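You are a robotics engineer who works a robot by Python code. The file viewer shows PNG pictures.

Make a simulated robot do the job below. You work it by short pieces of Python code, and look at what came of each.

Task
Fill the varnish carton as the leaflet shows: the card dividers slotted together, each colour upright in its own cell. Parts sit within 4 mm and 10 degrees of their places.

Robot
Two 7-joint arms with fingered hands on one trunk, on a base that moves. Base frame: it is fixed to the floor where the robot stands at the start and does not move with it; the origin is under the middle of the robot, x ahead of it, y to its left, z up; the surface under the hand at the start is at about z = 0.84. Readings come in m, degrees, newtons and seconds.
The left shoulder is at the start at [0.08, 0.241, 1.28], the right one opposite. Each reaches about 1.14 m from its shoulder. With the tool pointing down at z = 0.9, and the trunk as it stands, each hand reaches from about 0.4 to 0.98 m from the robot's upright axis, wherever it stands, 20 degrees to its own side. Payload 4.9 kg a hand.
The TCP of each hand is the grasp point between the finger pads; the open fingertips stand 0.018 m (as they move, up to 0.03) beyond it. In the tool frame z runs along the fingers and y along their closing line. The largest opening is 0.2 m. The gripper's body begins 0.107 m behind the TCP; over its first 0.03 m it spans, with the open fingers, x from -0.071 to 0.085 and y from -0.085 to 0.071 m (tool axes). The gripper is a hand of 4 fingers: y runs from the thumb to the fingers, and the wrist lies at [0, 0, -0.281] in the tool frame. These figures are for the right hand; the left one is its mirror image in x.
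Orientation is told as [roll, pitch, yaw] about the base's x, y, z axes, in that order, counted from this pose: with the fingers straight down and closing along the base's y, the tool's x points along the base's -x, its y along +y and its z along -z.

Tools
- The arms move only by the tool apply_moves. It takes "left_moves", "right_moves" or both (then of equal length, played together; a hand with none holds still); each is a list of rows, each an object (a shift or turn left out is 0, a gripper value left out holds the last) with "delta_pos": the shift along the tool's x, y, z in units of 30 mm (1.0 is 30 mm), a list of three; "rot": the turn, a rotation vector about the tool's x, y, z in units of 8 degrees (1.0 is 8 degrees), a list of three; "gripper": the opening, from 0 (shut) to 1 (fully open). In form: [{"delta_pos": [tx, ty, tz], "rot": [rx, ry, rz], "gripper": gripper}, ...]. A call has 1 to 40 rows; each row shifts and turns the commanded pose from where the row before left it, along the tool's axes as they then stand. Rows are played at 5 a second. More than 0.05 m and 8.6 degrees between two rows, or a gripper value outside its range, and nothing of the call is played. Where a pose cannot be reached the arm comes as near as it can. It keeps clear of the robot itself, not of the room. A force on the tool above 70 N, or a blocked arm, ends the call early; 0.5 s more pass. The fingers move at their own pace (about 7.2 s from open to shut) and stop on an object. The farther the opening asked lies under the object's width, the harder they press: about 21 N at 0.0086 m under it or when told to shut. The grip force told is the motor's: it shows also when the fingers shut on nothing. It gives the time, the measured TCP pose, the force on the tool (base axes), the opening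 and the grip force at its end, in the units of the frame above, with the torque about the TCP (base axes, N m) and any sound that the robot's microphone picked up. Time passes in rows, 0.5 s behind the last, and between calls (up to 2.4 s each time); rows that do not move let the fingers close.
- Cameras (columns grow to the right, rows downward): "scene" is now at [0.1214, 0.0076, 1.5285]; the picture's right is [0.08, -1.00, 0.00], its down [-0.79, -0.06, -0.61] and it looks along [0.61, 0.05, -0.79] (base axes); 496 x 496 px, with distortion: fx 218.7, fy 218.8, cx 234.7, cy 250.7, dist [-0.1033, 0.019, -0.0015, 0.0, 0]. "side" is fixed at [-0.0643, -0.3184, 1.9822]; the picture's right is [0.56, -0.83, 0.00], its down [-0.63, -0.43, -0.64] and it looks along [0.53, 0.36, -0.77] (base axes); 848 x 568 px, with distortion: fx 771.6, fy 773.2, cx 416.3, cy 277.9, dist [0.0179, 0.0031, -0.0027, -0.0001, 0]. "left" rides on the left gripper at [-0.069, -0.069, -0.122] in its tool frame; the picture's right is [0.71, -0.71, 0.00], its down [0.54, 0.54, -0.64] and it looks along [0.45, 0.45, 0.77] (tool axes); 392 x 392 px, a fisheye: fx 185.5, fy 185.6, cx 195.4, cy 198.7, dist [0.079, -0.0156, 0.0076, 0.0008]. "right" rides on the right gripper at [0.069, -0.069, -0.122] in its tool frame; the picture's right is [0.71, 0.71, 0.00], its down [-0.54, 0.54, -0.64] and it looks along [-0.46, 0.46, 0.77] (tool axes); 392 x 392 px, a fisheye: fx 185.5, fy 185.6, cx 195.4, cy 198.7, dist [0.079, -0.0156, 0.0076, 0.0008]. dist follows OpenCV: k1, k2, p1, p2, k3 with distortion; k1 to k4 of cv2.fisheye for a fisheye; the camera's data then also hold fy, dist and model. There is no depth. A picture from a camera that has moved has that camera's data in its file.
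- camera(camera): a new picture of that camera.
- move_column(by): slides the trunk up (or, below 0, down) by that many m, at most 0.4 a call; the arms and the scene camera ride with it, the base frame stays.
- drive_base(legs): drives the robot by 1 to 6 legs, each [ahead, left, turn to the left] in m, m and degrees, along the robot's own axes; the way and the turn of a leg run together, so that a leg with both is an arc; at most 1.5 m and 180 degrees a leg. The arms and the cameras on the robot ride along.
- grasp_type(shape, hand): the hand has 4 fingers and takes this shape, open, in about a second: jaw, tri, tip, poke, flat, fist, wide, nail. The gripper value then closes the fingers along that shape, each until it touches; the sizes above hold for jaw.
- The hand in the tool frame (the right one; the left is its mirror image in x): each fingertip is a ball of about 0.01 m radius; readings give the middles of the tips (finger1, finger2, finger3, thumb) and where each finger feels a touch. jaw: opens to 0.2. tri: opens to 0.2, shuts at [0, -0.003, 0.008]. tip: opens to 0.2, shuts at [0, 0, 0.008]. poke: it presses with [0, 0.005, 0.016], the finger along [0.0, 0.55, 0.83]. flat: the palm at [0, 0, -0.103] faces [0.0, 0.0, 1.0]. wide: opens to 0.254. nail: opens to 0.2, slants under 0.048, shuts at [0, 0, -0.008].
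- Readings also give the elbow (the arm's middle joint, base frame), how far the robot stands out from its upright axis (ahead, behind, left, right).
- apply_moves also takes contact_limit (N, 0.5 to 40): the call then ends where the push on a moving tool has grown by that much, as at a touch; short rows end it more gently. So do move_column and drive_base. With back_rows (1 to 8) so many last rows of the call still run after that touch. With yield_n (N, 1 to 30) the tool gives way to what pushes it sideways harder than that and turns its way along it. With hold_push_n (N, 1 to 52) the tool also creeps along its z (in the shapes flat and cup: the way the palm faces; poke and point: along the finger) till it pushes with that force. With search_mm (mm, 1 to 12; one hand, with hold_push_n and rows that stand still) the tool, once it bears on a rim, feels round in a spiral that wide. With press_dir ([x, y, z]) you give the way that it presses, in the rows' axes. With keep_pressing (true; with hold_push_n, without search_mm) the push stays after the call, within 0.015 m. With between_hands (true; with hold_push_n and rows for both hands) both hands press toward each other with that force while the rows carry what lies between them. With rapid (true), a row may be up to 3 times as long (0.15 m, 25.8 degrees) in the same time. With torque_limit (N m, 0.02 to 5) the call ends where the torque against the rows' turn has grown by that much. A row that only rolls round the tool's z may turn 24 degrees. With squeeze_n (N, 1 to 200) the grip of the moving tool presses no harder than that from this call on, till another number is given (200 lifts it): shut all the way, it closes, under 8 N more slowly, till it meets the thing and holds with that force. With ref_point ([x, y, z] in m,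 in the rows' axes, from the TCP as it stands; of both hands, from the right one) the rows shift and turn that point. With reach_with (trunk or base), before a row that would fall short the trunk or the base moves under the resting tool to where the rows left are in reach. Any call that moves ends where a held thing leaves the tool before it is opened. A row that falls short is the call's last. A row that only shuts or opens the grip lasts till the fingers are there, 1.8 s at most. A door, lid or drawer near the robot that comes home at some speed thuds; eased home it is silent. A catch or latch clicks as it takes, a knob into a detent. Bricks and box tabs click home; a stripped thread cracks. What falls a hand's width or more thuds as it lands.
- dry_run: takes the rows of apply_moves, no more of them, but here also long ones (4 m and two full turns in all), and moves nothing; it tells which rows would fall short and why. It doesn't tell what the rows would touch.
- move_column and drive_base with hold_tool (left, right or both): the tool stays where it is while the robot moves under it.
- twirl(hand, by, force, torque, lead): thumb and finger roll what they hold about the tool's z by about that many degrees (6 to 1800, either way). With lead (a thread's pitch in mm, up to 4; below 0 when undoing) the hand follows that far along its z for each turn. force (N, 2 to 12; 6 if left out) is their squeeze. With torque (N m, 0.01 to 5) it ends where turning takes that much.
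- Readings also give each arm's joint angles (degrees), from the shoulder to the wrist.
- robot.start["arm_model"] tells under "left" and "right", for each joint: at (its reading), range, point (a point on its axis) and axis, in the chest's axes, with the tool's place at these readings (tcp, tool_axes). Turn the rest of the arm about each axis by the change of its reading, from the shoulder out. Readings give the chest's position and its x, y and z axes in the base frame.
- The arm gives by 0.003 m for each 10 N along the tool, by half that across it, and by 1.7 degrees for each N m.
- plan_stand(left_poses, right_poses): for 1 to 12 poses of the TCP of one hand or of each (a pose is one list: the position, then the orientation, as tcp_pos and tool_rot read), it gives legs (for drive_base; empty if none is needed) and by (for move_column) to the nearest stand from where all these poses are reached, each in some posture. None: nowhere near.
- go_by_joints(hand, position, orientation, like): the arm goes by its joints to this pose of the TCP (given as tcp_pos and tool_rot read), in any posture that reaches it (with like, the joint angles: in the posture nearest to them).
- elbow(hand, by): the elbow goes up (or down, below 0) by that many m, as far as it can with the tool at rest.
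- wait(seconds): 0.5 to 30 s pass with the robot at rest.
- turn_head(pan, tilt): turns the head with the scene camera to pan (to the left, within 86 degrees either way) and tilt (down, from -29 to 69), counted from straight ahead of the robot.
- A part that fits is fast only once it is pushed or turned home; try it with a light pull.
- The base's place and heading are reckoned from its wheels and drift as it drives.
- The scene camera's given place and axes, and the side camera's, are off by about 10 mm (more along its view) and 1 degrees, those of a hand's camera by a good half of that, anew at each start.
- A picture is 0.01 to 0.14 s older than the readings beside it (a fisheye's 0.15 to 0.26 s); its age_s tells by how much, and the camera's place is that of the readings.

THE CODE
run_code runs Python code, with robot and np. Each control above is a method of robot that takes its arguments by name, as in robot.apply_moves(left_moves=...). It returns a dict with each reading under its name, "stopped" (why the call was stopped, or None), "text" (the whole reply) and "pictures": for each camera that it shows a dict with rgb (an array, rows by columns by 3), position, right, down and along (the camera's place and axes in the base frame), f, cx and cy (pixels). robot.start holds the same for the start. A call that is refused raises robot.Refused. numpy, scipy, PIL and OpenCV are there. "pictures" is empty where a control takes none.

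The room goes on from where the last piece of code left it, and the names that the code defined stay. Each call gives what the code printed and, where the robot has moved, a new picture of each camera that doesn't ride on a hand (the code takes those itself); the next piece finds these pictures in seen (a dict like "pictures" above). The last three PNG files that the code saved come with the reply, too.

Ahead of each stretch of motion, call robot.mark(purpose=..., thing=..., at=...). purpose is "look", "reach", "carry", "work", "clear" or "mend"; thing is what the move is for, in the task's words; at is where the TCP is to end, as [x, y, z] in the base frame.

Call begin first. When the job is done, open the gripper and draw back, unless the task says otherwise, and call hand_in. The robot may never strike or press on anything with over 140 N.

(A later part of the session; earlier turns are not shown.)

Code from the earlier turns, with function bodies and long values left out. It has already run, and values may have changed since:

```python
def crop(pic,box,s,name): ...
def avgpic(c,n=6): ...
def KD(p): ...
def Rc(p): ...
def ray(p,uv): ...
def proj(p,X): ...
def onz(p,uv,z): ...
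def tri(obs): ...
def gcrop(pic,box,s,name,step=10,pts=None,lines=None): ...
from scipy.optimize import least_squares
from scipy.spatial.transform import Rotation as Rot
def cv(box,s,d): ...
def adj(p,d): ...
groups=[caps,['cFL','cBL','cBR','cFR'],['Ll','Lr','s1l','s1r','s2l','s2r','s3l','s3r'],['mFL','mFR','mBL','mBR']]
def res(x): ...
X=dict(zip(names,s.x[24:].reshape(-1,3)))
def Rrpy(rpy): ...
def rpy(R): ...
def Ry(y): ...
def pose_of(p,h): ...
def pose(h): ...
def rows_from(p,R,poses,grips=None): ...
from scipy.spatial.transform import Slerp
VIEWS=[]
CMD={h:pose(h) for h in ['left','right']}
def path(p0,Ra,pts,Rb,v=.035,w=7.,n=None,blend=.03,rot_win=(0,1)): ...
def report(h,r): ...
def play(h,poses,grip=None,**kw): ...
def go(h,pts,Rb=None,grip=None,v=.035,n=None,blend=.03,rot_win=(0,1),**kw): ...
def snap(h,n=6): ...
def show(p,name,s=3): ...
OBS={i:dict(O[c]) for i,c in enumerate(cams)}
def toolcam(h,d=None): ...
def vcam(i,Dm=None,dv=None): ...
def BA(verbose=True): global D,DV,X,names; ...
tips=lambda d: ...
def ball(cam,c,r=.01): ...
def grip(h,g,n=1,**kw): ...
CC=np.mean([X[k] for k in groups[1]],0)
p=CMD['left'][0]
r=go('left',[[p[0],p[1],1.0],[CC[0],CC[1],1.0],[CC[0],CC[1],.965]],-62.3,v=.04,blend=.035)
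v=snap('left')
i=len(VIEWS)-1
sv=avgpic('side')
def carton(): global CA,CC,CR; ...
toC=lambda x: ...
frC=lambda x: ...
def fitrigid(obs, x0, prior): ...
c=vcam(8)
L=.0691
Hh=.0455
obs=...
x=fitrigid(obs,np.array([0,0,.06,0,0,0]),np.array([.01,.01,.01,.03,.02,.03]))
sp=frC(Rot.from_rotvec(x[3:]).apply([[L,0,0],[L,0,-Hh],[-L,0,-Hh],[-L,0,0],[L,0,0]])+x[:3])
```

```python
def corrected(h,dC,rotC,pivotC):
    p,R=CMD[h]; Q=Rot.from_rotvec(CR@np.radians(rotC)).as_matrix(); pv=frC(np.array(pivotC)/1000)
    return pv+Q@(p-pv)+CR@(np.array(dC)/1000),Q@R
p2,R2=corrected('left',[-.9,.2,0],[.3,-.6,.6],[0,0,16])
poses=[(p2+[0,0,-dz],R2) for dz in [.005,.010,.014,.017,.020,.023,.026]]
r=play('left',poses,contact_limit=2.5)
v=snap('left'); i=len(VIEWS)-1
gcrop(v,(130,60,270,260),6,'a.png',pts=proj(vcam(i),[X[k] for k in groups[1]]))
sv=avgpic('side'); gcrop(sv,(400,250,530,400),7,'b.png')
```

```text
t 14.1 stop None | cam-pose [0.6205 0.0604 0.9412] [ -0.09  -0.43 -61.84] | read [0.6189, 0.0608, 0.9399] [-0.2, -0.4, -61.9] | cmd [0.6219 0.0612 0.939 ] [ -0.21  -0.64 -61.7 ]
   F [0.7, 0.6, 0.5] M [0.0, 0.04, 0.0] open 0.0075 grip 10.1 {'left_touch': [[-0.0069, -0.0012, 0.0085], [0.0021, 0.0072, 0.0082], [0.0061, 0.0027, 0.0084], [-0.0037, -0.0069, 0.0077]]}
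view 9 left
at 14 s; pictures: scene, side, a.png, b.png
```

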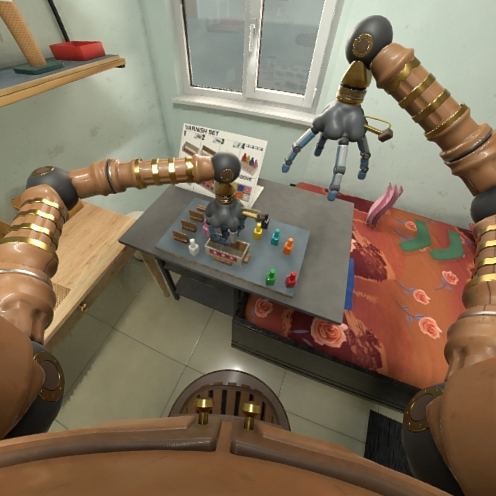

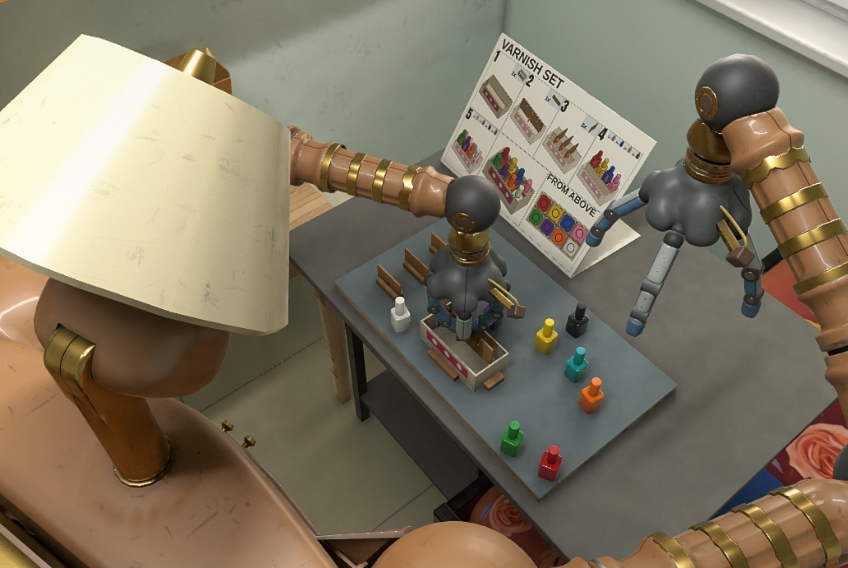

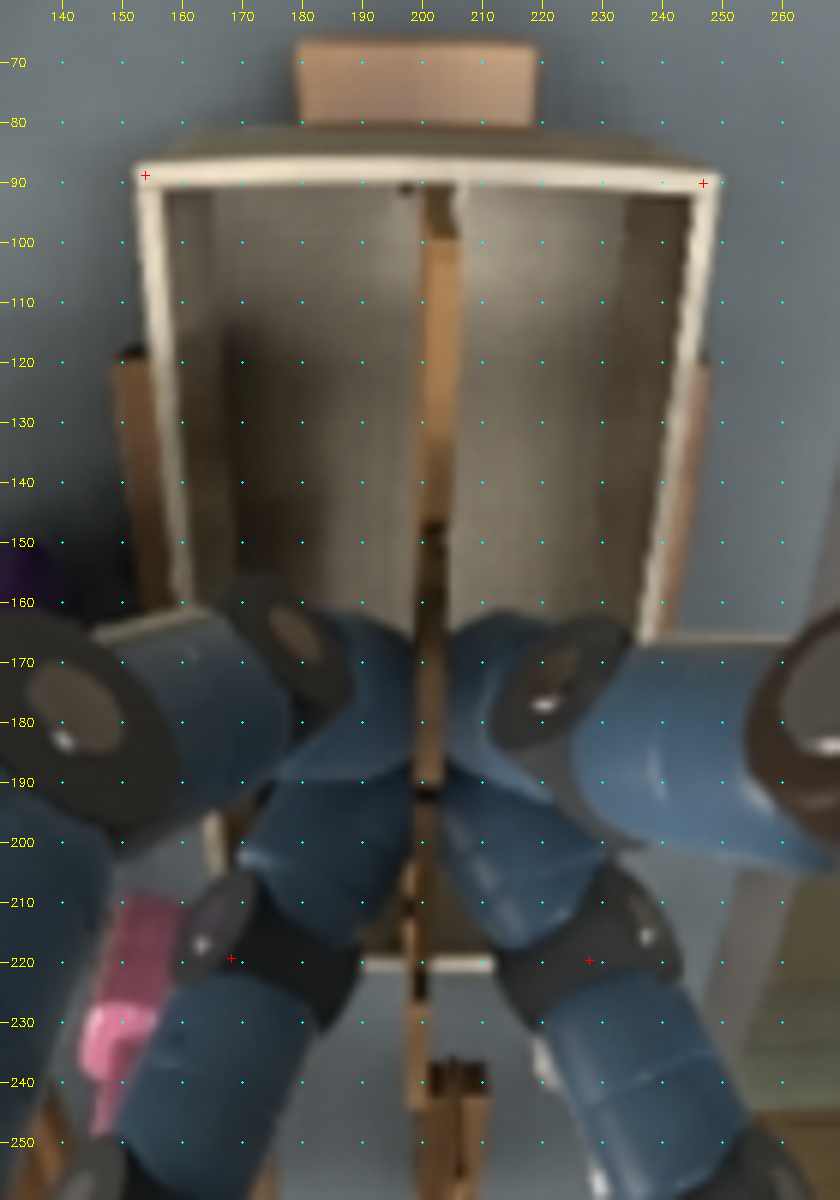

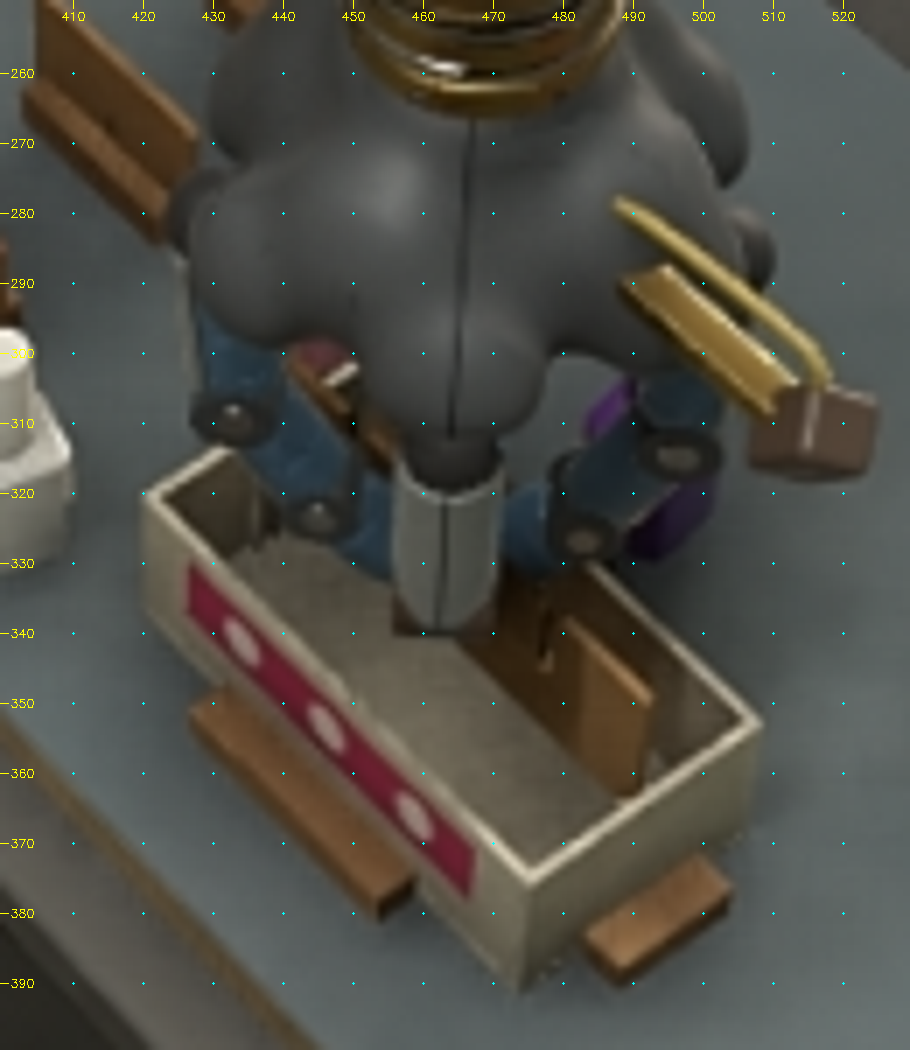

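```python
def gam(p,g=.55): return (255*(p['rgb']/255.)**g).astype(np.uint8)
v=avgpic('left',16)
gcrop(gam(v),(180,195,220,250),18,'a.png',step=5)
gcrop(gam(v),(180,75,225,110),18,'b.png',step=5)
gcrop(gam(avgpic('side',16)),(420,295,465,340),18,'c.png',step=5)
c=vcam(9)
obs=[(c,[L,0,0],[203.3,99.3],.4),(c,[-L,0,0],[199.0,244.5],.5),(c,[0,0,0],[200.7,192],.5),(c,[-.0358,0,0],[199.6,223.8],.5),(c,[.0358,0,0],[201.9,148.1],.7)]
x=fitrigid(obs,np.array([0,0,.04,0,0,0]),np.array([.01,.01,.01,.01,.02,.03]))
print('ribs',toC(onz(c,[[197,91],[205.5,91],[200,87.8],[205,220.3],[154.3,89.2],[247.5,90.6],[159.6,158],[237.8,163],[165.2,199]],CC[2]))*1000)
```

```text
pos mm [ 0.1 -0.5 38.3] rot [ 0.    0.52 -0.04] +- [0.4 0.2 0.8] [0.57 0.66 0.19] res [-0.1 -0.5 -0.2  0.9 -0.  -0.4  0.2 -1.3  0.1  2.   0.  -0.1 -0.2  0.   0.4 -0. ]
ribs [[ 68.9787   2.6833   0.    ]
 [ 69.0775  -3.857    0.    ]
 [ 71.5007   0.4154   0.    ]
 [-72.9704  -8.5257   0.    ]
 [ 71.2221  35.6822   0.    ]
 [ 71.1939 -36.7546   0.    ]
 [  9.8994  36.6458   0.    ]
 [  5.0649 -36.6227   0.    ]
 [-39.699   35.9509   0.    ]]
at 14 s; pictures: a.png, b.png, c.png
```

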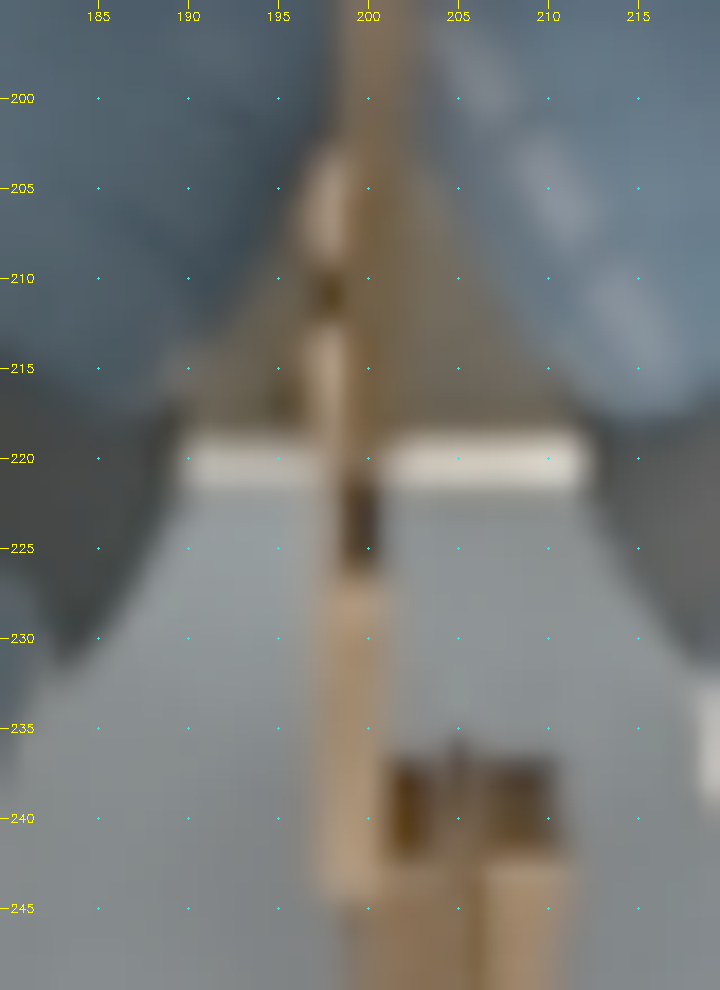

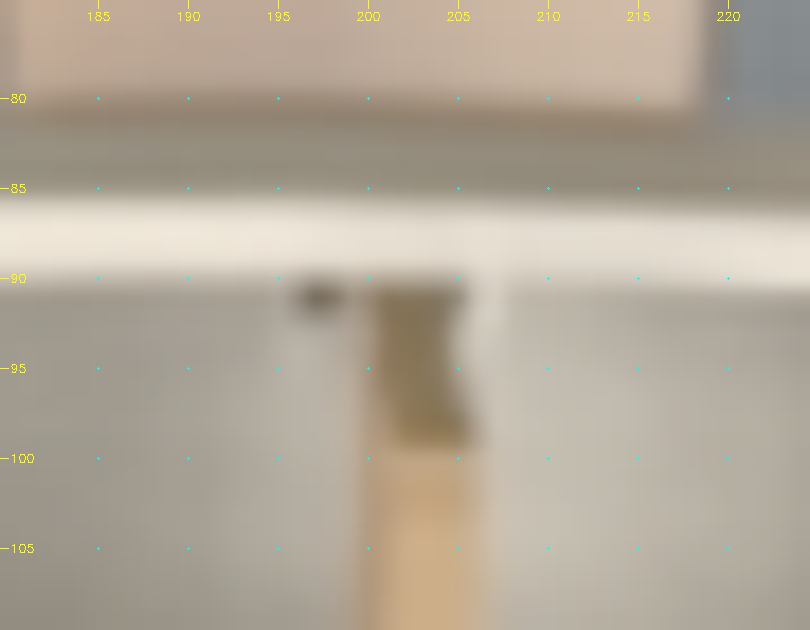

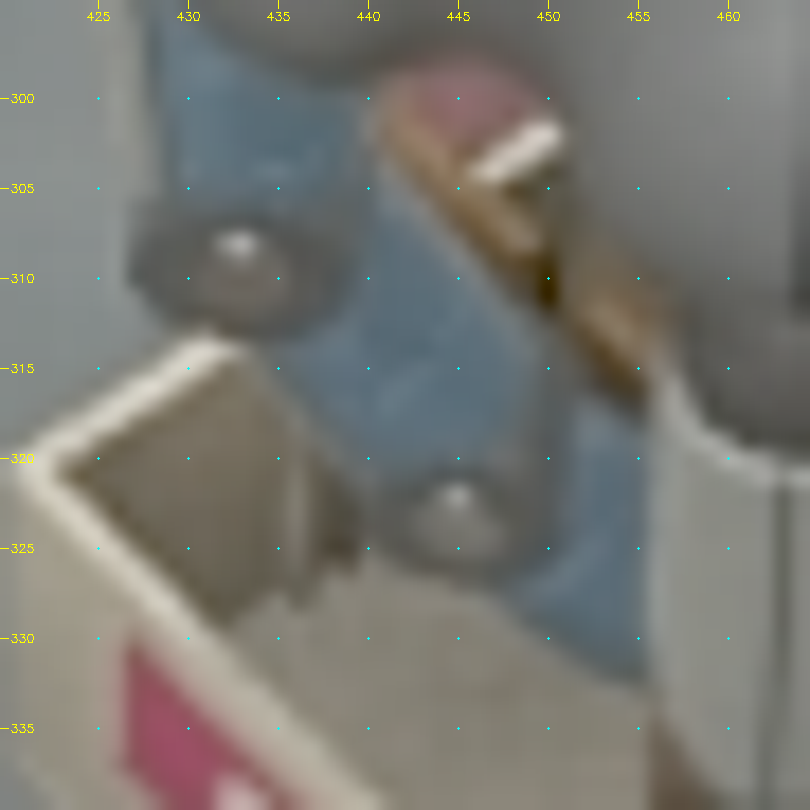

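```python
OBS[9]=dict(cBR=np.array([154.3,89.2]),cFR=np.array([247.5,90.6]))
p2,R2=CMD['left']
poses=[(p2+[0,0,-dz/1000],R2) for dz in [5,10,15,20,25,30,34,37,39,41,42.5,44]]
r=play('left',poses,contact_limit=3)
v=snap('left'); i=len(VIEWS)-1
gcrop(gam(v,.7),(120,60,280,270),6,'a.png',pts=proj(vcam(i),[X[k] for k in groups[1]]))
sv=avgpic('side'); gcrop(gam(sv,.7),(400,270,530,400),7,'b.png')
```

```text
t 16.7 stop stopped in row 11 (left hand): the force on the tool changed by as much as was asked; the commanded pose now lies on the row's line, as far along as the tool got | cam-pose [0.6214 0.0615 0.9013] [  0.03  -0.44 -61.91] | read [0.6207, 0.0612, 0.901] [-0.2, -0.4, -61.7] | cmd [0.6214 0.0615 0.9013] [  0.03  -0.44 -61.91]
   F [0.0, 0.1, -0.3] M [0.0, 0.02, 0.01] open 0.0074 grip 9.9 {'left_touch': [[-0.0065, -0.002, 0.0081], [0.0016, 0.007, 0.0081], [0.0068, 0.0034, 0.0085], [-0.0028, -0.0068, 0.0059]]}
view 10 left
at 17 s; pictures: scene, side, a.png, b.png
```

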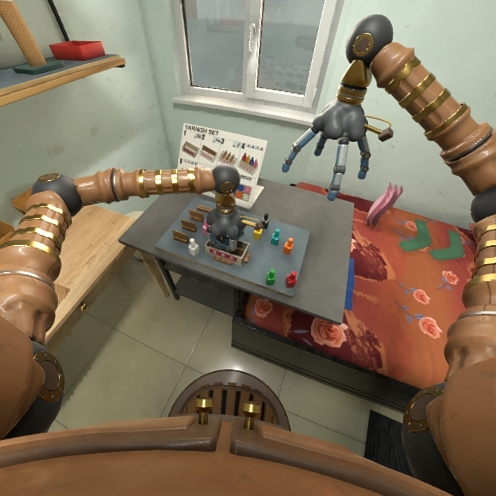

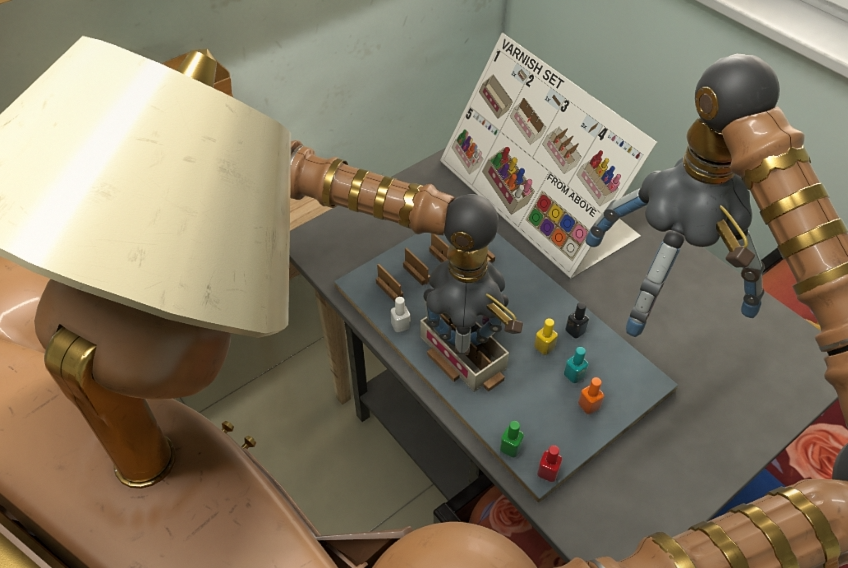

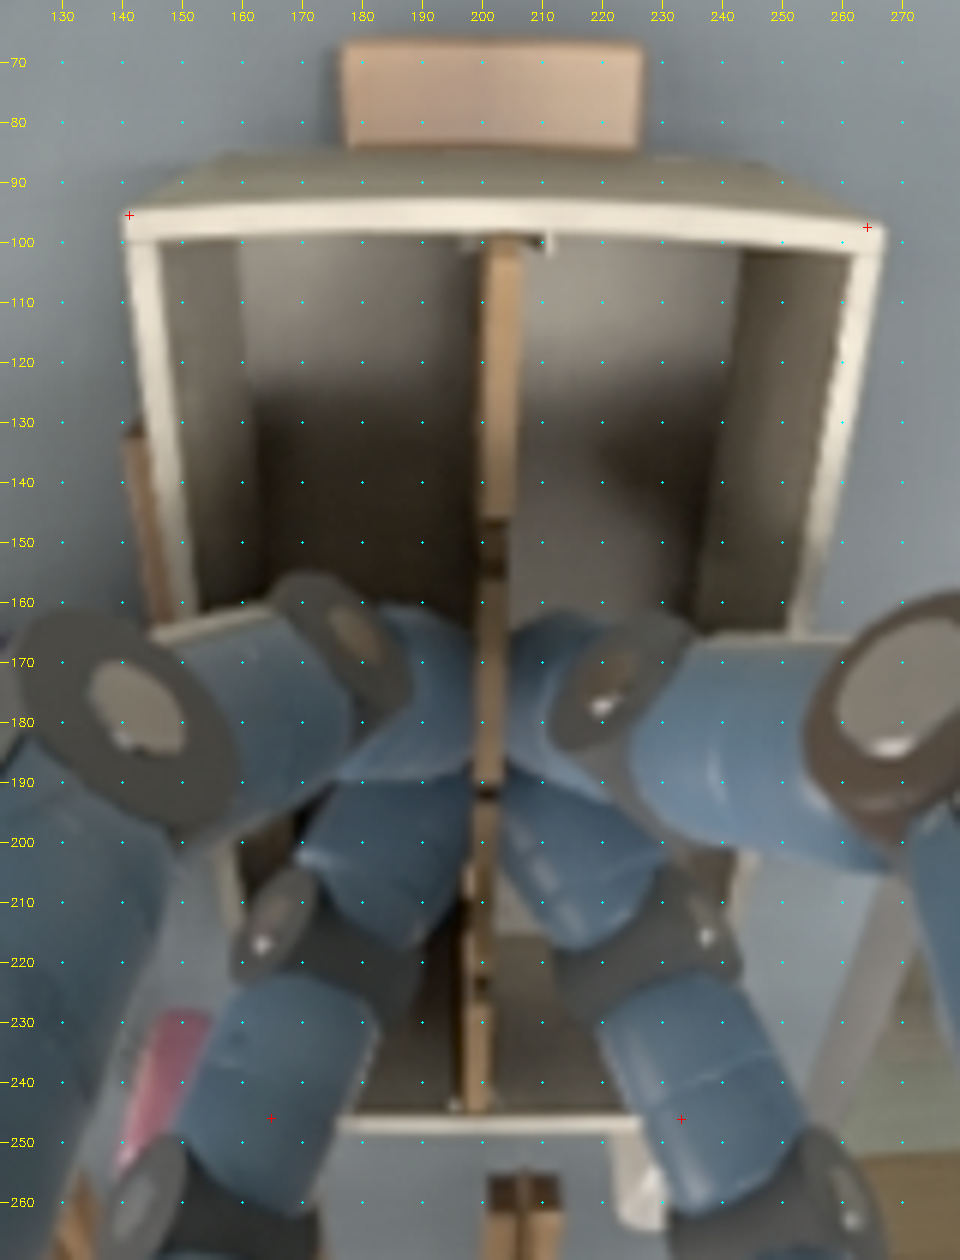

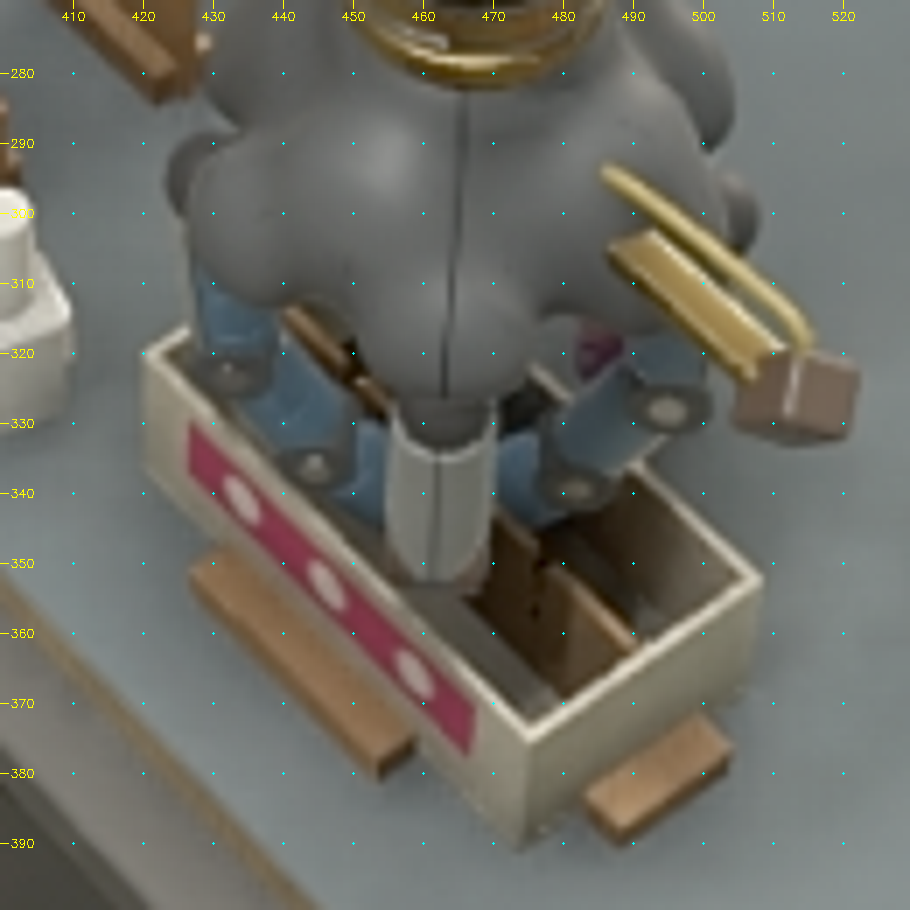

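```python
OBS[10]=cv((120,60),6,dict(cBR=(140,226),cFR=(869,240),s1r=(524,1210)))
CMD['left']=(np.array([p2[0],p2[1],.9005]),R2)
def play(h,poses,grip=None,**kw):
    g=grip if isinstance(grip,(list,np.ndarray)) else [grip]*len(poses)
    start=CMD[h]
    r=robot.apply_moves(**{h+'_moves':rows_from(*start,poses,g)},**kw)
    if not r['stopped']: CMD[h]=poses[-1]
    else:
        m=(pose(h)[0]+np.array(r[h+'_tcp_pos']))/2; best=None; pp=[start]+list(poses)
        for (a,Ra),(b,Rb) in zip(pp[:-1],pp[1:]):
            t=np.clip((m-a)@(b-a)/max((b-a)@(b-a),1e-12),0,1); qq=a+t*(b-a); d=np.linalg.norm(qq-m)
            if best is None or d<best[0]: best=(d,qq,Slerp([0,1],Rot.from_matrix([Ra,Rb]))(t).as_matrix())
        CMD[h]=best[1:]
    report(h,r); return r
def go(h,pts,Rb=None,grip=None,v=.04,n=None,blend=.03,rot_win=(0,1),settle=1,**kw):
    p,R=CMD[h]; Rb=R if Rb is None else (Ry(Rb) if np.isscalar(Rb) else Rb)
    ps=path(p,R,pts,Rb,v=v,n=n,blend=blend,rot_win=rot_win)
    return play(h,ps+[ps[-1]]*settle,grip,**kw)
def release(h,thing,g,up=.03):
    p,R=CMD[h]
    robot.mark(purpose='clear',thing=thing,at=[float(p[0]),float(p[1]),float(p[2]+up)])
    return play(h,[(p,R),(p,R)]+[(p+[0,0,up*f],R) for f in (.12,.4,.75,1)],g)
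r=release('left','long card divider',.095,.035)
S=(X['s1l']+X['s1r'])/2; T=np.array([S[0]+.0005,S[1],.901])
robot.mark(purpose='reach',thing='short card divider',at=T.tolist())
p=CMD['left'][0]
r=go('left',[[p[0],p[1],.968],[T[0],T[1],.968],T],-62.2,grip=.15,blend=.03)
v=snap('left'); i=len(VIEWS)-1
gcrop(gam(v,.7),(130,60,270,260),6,'a.png',pts=proj(vcam(i),[X['s1l'],X['s1r']]))
sv=avgpic('side'); gcrop(gam(sv,.7),(400,270,530,400),7,'b.png')
```

```text
t 19.2 stop None | cam-pose [0.6223 0.0604 0.9369] [  0.    -0.42 -61.97] | read [0.6212, 0.0597, 0.9366] [-0.1, -0.5, -61.9] | cmd [0.6219 0.0612 0.9355] [ -0.21  -0.64 -61.7 ]
   F [0.5, 0.1, -0.3] M [0.0, 0.01, 0.0] open 0.0183 grip 0.1 {}
t 21.9 stop None | cam-pose [0.6643 0.2484 0.9007] [ -0.01  -0.07 -61.89] | read [0.6633, 0.2493, 0.902] [-0.1, -0.2, -61.8] | cmd [0.665  0.2504 0.901 ] [  0.    0.  -62.2]
   F [-0.2, 0.8, 0.0] M [0.0, 0.0, -0.01] open 0.0302 grip 0.1 {}
view 11 left
at 22 s; pictures: scene, side, a.png, b.png
```

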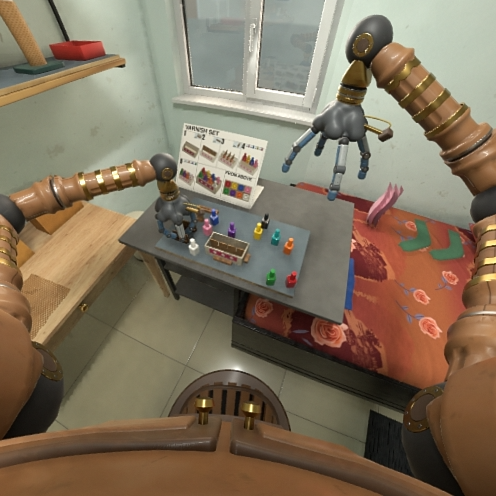

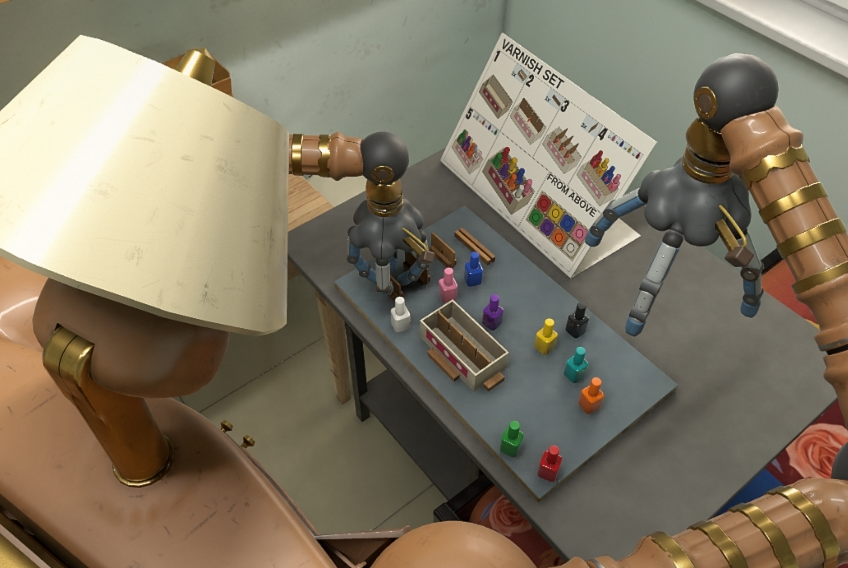

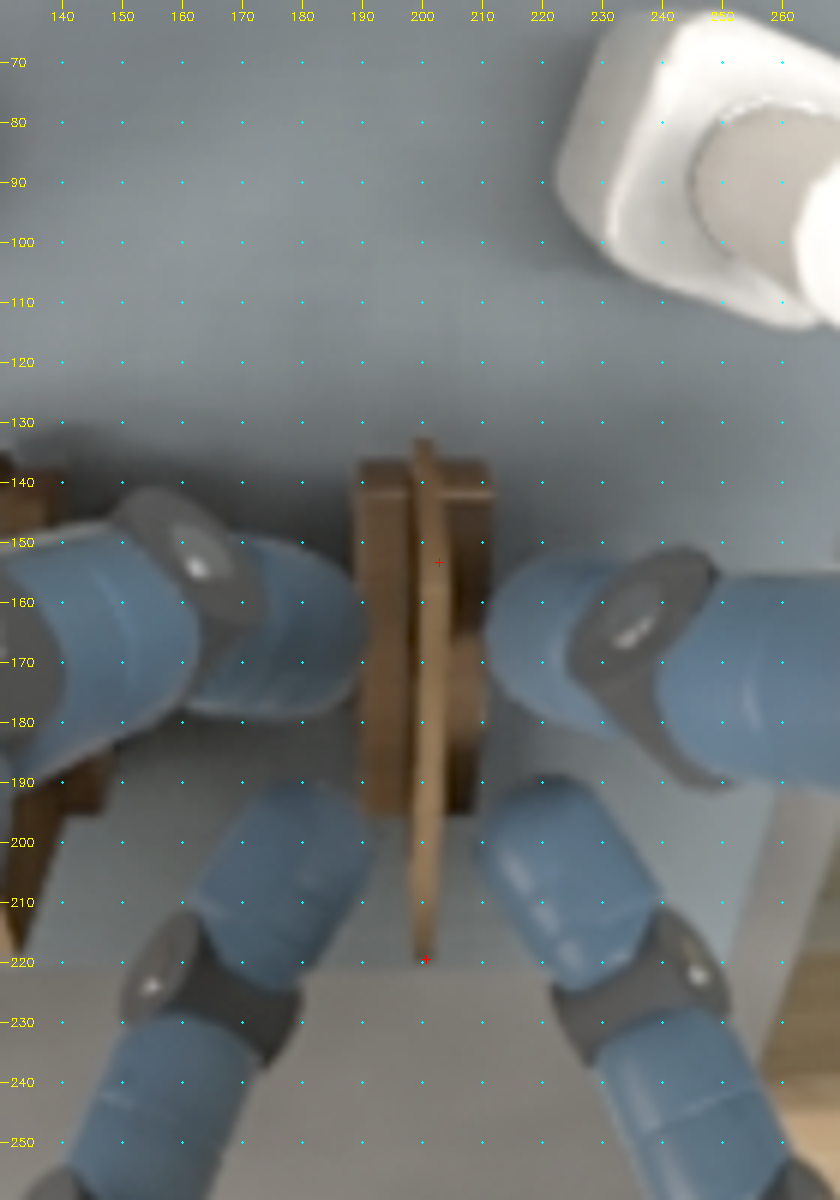

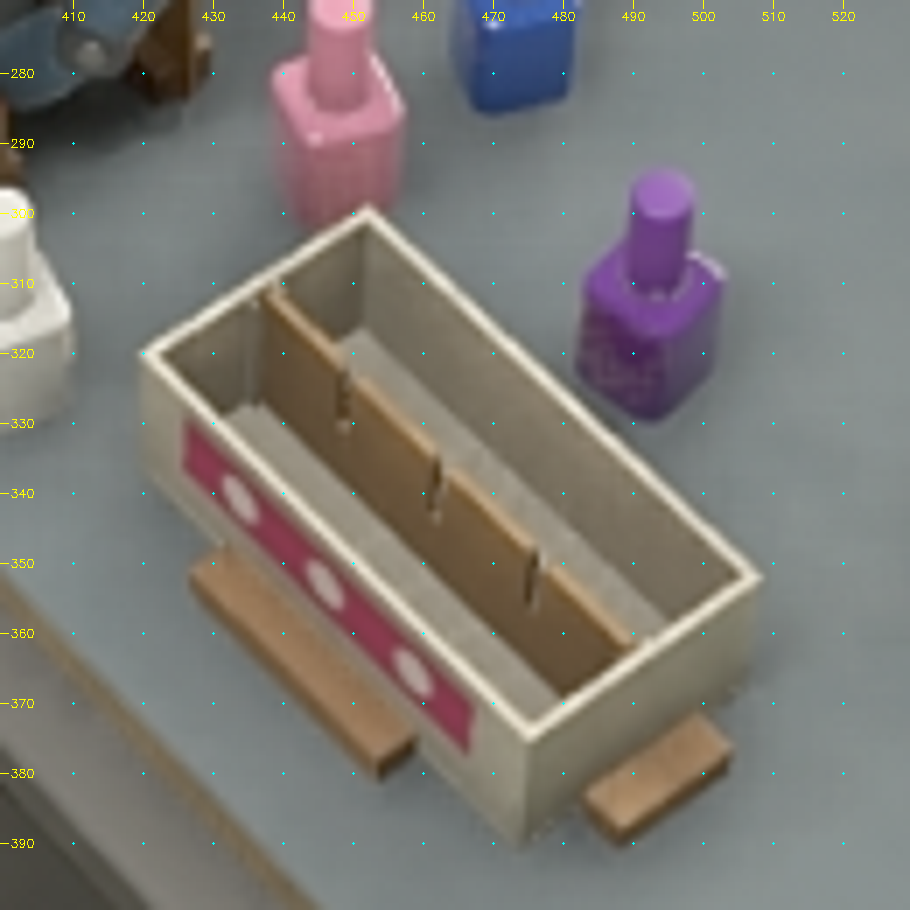

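```python
r=grip('left',0,1,squeeze_n=10)
v=snap('left'); gcrop(gam(v,.7),(160,115,240,235),8,'c.png')
def carry_card(u):
    T=frC([u,0,0]); p=CMD['left'][0]
    robot.mark(purpose='carry',thing='short card divider',at=[float(T[0]),float(T[1]),.915])
    r=go('left',[[p[0],p[1],1.0],[T[0],T[1],1.0],[T[0],T[1],.962]],CA-45,blend=.03,rot_win=(.12,.97))
    v=snap('left'); i=len(VIEWS)-1
    gcrop(gam(v,.7),(80,90,320,250),6,'a.png',pts=proj(vcam(i),[X[k] for k in groups[1]]+[frC([uu,0,-.002]) for uu in (-.0358,0,.0358)]))
    global sv
    sv=avgpic('side'); gcrop(gam(sv,.7),(400,270,530,400),7,'b.png')
    return r
if 'left_touch' in r and r['left_finger_force']>6: r=carry_card(-.0358)
```

```text
t 23.6 stop None | cam-pose [0.6642 0.2484 0.9007] [ -0.02  -0.06 -61.9 ] | read [0.6632, 0.2493, 0.9019] [-0.1, -0.2, -61.8] | cmd [0.665  0.2504 0.901 ] [  0.    0.  -62.2]
   F [0.3, 0.4, -0.7] M [0.0, 0.0, 0.04] open 0.0074 grip 9.7 {'left_mean force': [0.07, 0.1, -0.01], 'left_touch': [[-0.0063, -0.0015, 0.0063], [0.0015, 0.0068, 0.0071], [0.0061, -0.0007, 0.0063], [-0.0008, -0.0059, 0.0066]], 'right_mean force': [0.05, -0.18, -0.31]}
view 12 left
t 28.1 stop None | cam-pose [0.6315 0.0939 0.9617] [   0.07    0.13 -152.22] | read [0.6304, 0.094, 0.9626] [0.1, 0.1, -152.0] | cmd [0.6321 0.0946 0.962 ] [   0.      0.   -152.11]
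   F [-0.4, -0.2, 0.7] M [0.0, 0.01, 0.05] open 0.0078 grip 10.3 {'left_touch': [[-0.0076, -0.0042, 0.0073], [0.0032, 0.0064, 0.007], [0.0061, 0.001, 0.0065], [-0.003, -0.0065, 0.0066]]}
view 13 left
at 28 s; pictures: scene, side, c.png, a.png, b.png
```

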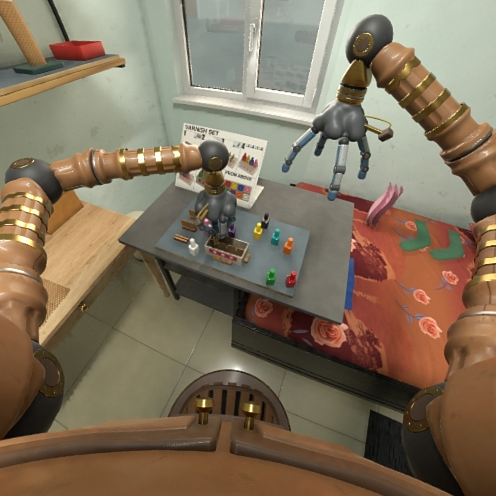

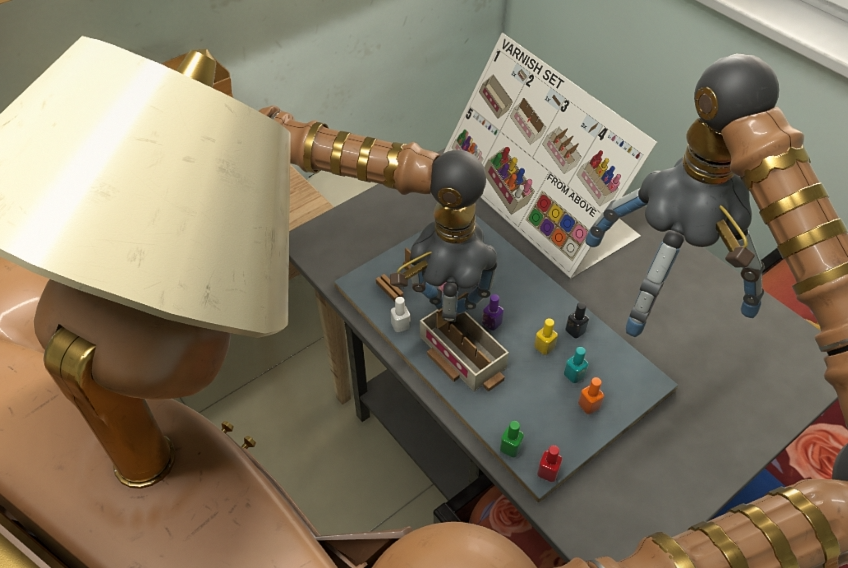

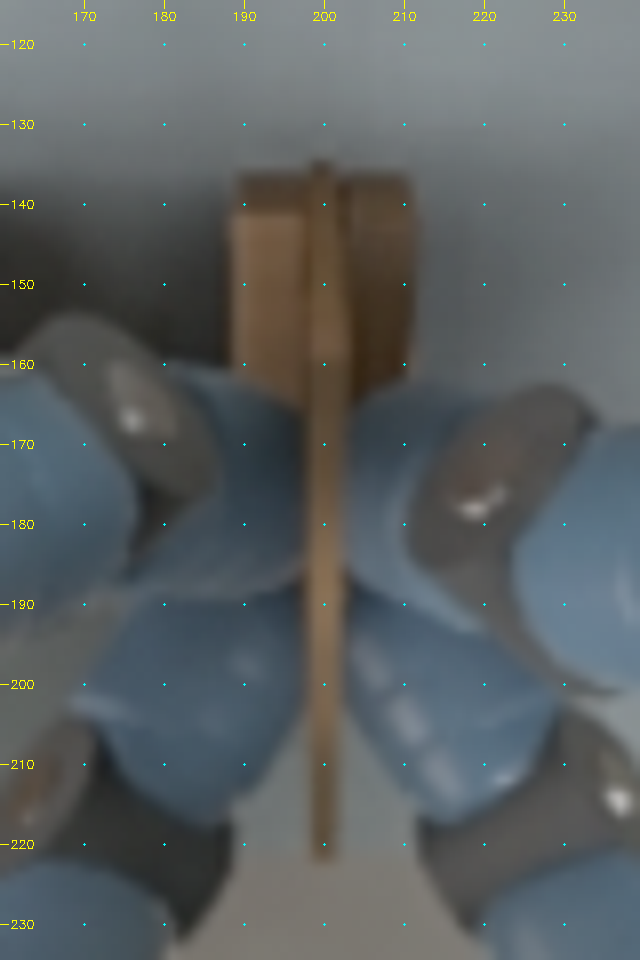

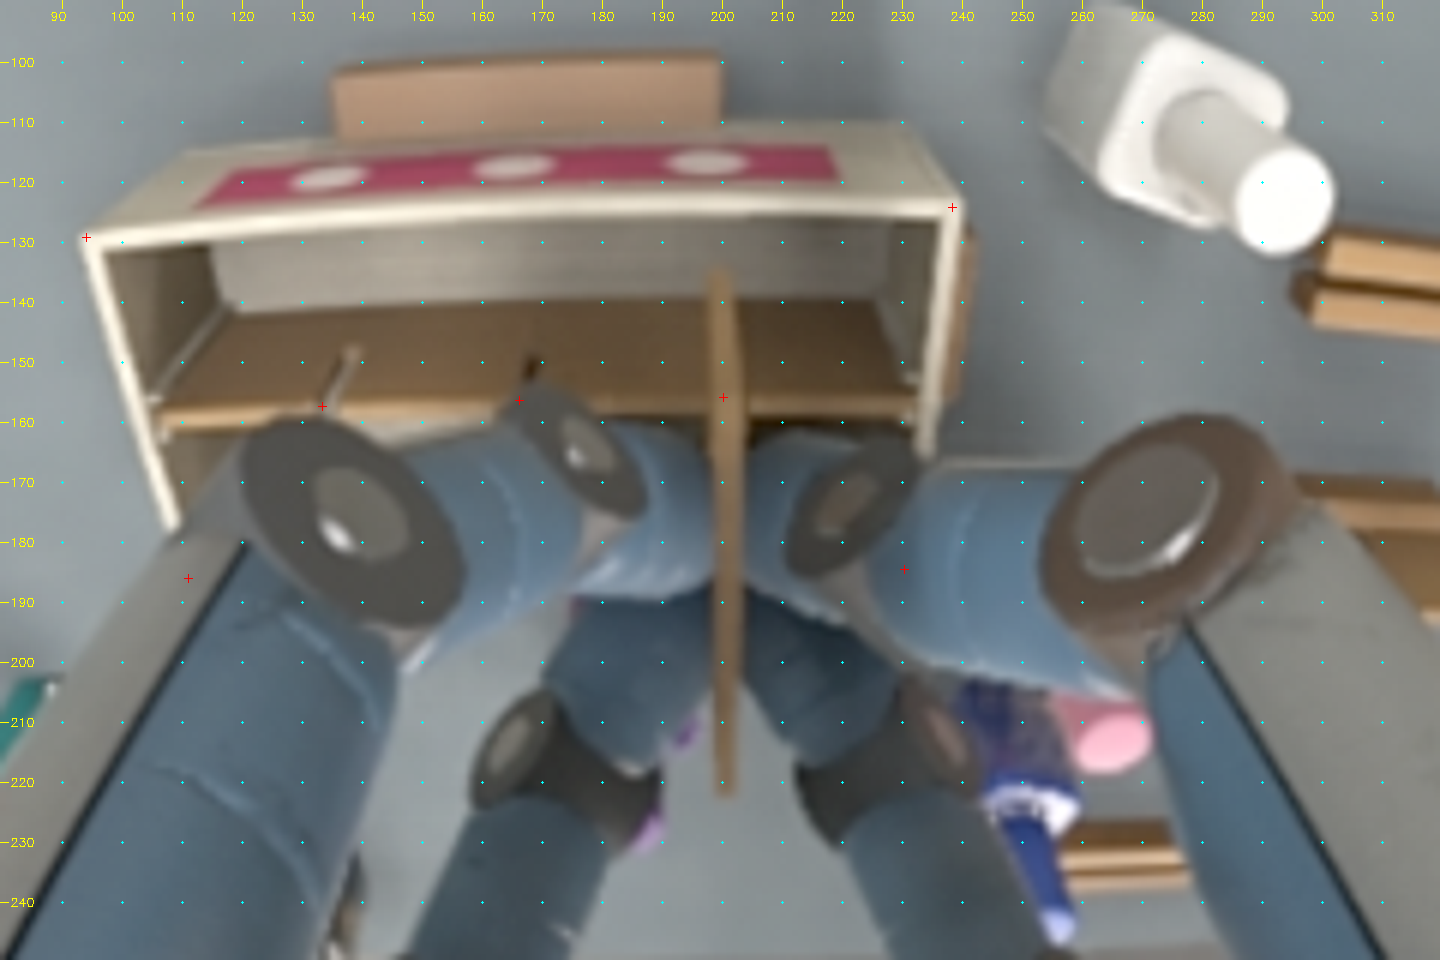

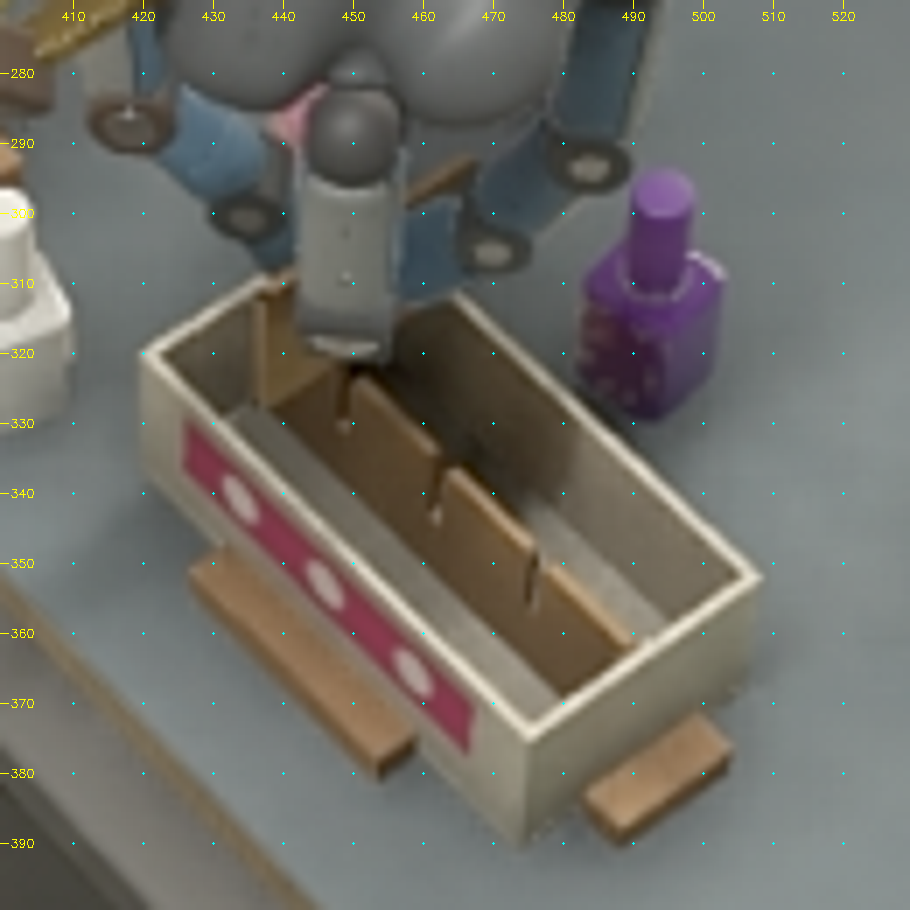

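```python
OBS[13]=cv((80,90),6,dict(cFR=(91,243),cFL=(951,207),white=(1285,201),pink=(1112,743),blue=(1059,927)))
OBS[11]=cv((130,60),6,dict(s1l=(424,962)))
BA(False); carton()
gcrop(gam(VIEWS[13],.8),(120,115,245,170),12,'a.png',step=5)
gcrop(gam(sv,.7),(420,285,485,360),14,'b.png',step=5)
c=vcam(13); W2=.0333
sd=cv((400,270),7,dict(tn=(261,292),bn=(265,408),tf=(473,160)))
obs=[(c,[0,-W2,-Hh],[199.4,134.6],.4),(c,[0,W2,0],[200.4,222.4],.4),(c,[0,0,0],[201.0,192],np.array([.4,20])),
(vcam(0),[0,-W2,0],sd['tn'],.5),(vcam(0),[0,-W2,-Hh],sd['bn'],.5),(vcam(0),[0,W2,0],sd['tf'],.5)]
x=fitrigid(obs,np.array([-.0358,0,.057,0,0,0]),np.array([.01,.01,.003,.02,.02,.03]))
print((Rot.from_rotvec(x[3:]).apply([[0,-W2,-Hh],[0,0,-Hh],[0,W2,-Hh]])+x[:3])*1000)
print('tcp',toC(pose('left')[0])*1000)
```

```text
cost 166.3794426782023 220
side [-2.  -1.2  3.7] [ 0.19 -0.28  0.07] +- [3.4 3.3 2.3] [0.13 0.14 0.11]
scene [ 8.1  5.6 -2.3] [-0.46  0.47 -1.11] +- [3.4 3.4 1.8] [0.23 0.23 0.12]
right [4.1 0.6 6.2] [-0.48  1.15  0.14] +- [0.7 0.6 0.5] [0.15 0.16 0.14]
left [-5.6  1.9  9.1] [-0.55  0.38  0.24] +- [0.4 0.4 0.4] [0.11 0.12 0.09]
2 [-0.8  0.3 -0.1] [ 0.06  0.05 -0.01]
3 [ 0.3  0.2 -0.1] [ 0.02 -0.07 -0.01]
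4 [ 0.5 -0.1 -1.4] [ 0.02 -0.04  0.2 ]
5 [ 0.3  0.3 -0.3] [-0.06  0.03  0.02]
6 [0.1 0.5 1.5] [ 0.04  0.   -0.01]
8 [-0.3 -0.6 -0.2] [-0.03  0.02 -0.09]
9 [ 0.3  0.  -0.2] [ 0.01 -0.02  0.01]
10 [ 0.  -0.9  1.1] [ 0.09 -0.03  0.18]
13 [-0.5  0.2  0.4] [ 0.04  0.03 -0.16]
11 [-0.2 -0.1 -0.2] [-0.01  0.01  0.  ]
  resid 10 s1r [ 0.8 16.6]
  resid 13 blue [-1.6  0. ]
cFL cFR 0.1431 -107.2 [0.5871 0.0713 0.9051]
cBL cBR 0.1428 -107.1 [0.656 0.05  0.905]
cFL cBL 0.0719 -17.3 [0.6426 0.129  0.905 ]
cFR cBR 0.0723 -17.1 [ 0.6005 -0.0076  0.9051]
Ll Lr 0.1385 -107.2 [0.845  0.1738 0.8995]
s1l s1r 0.0669 -107.0 [0.6648 0.2505 0.8994]
s2l s2r 0.0666 -107.3 [0.7267 0.2313 0.8995]
s3l s3r 0.0667 -107.0 [0.7886 0.2122 0.8995]
carton [0.6216 0.0607 0.905 ] -107.14710936942969
pos mm [-34.8   2.8  58.1] rot [ 0.75 -0.69 -0.28] +- [0.3 0.6 0.7] [0.74 0.66 0.57] res [ 0.3 -1.3 -0.   0.5  0.5  0.1  1.2  0.8  0.1  0.3  1.4 -0.9  0.1  0.3  0.4  0.7 -0.6 -0.2]
[[-34.3605 -29.9363  12.1934]
 [-34.2019   3.3605  12.6285]
 [-34.0432  36.6573  13.0636]]
tcp [-34.695   -0.2703  56.6988]
at 28 s; pictures: a.png, b.png
```

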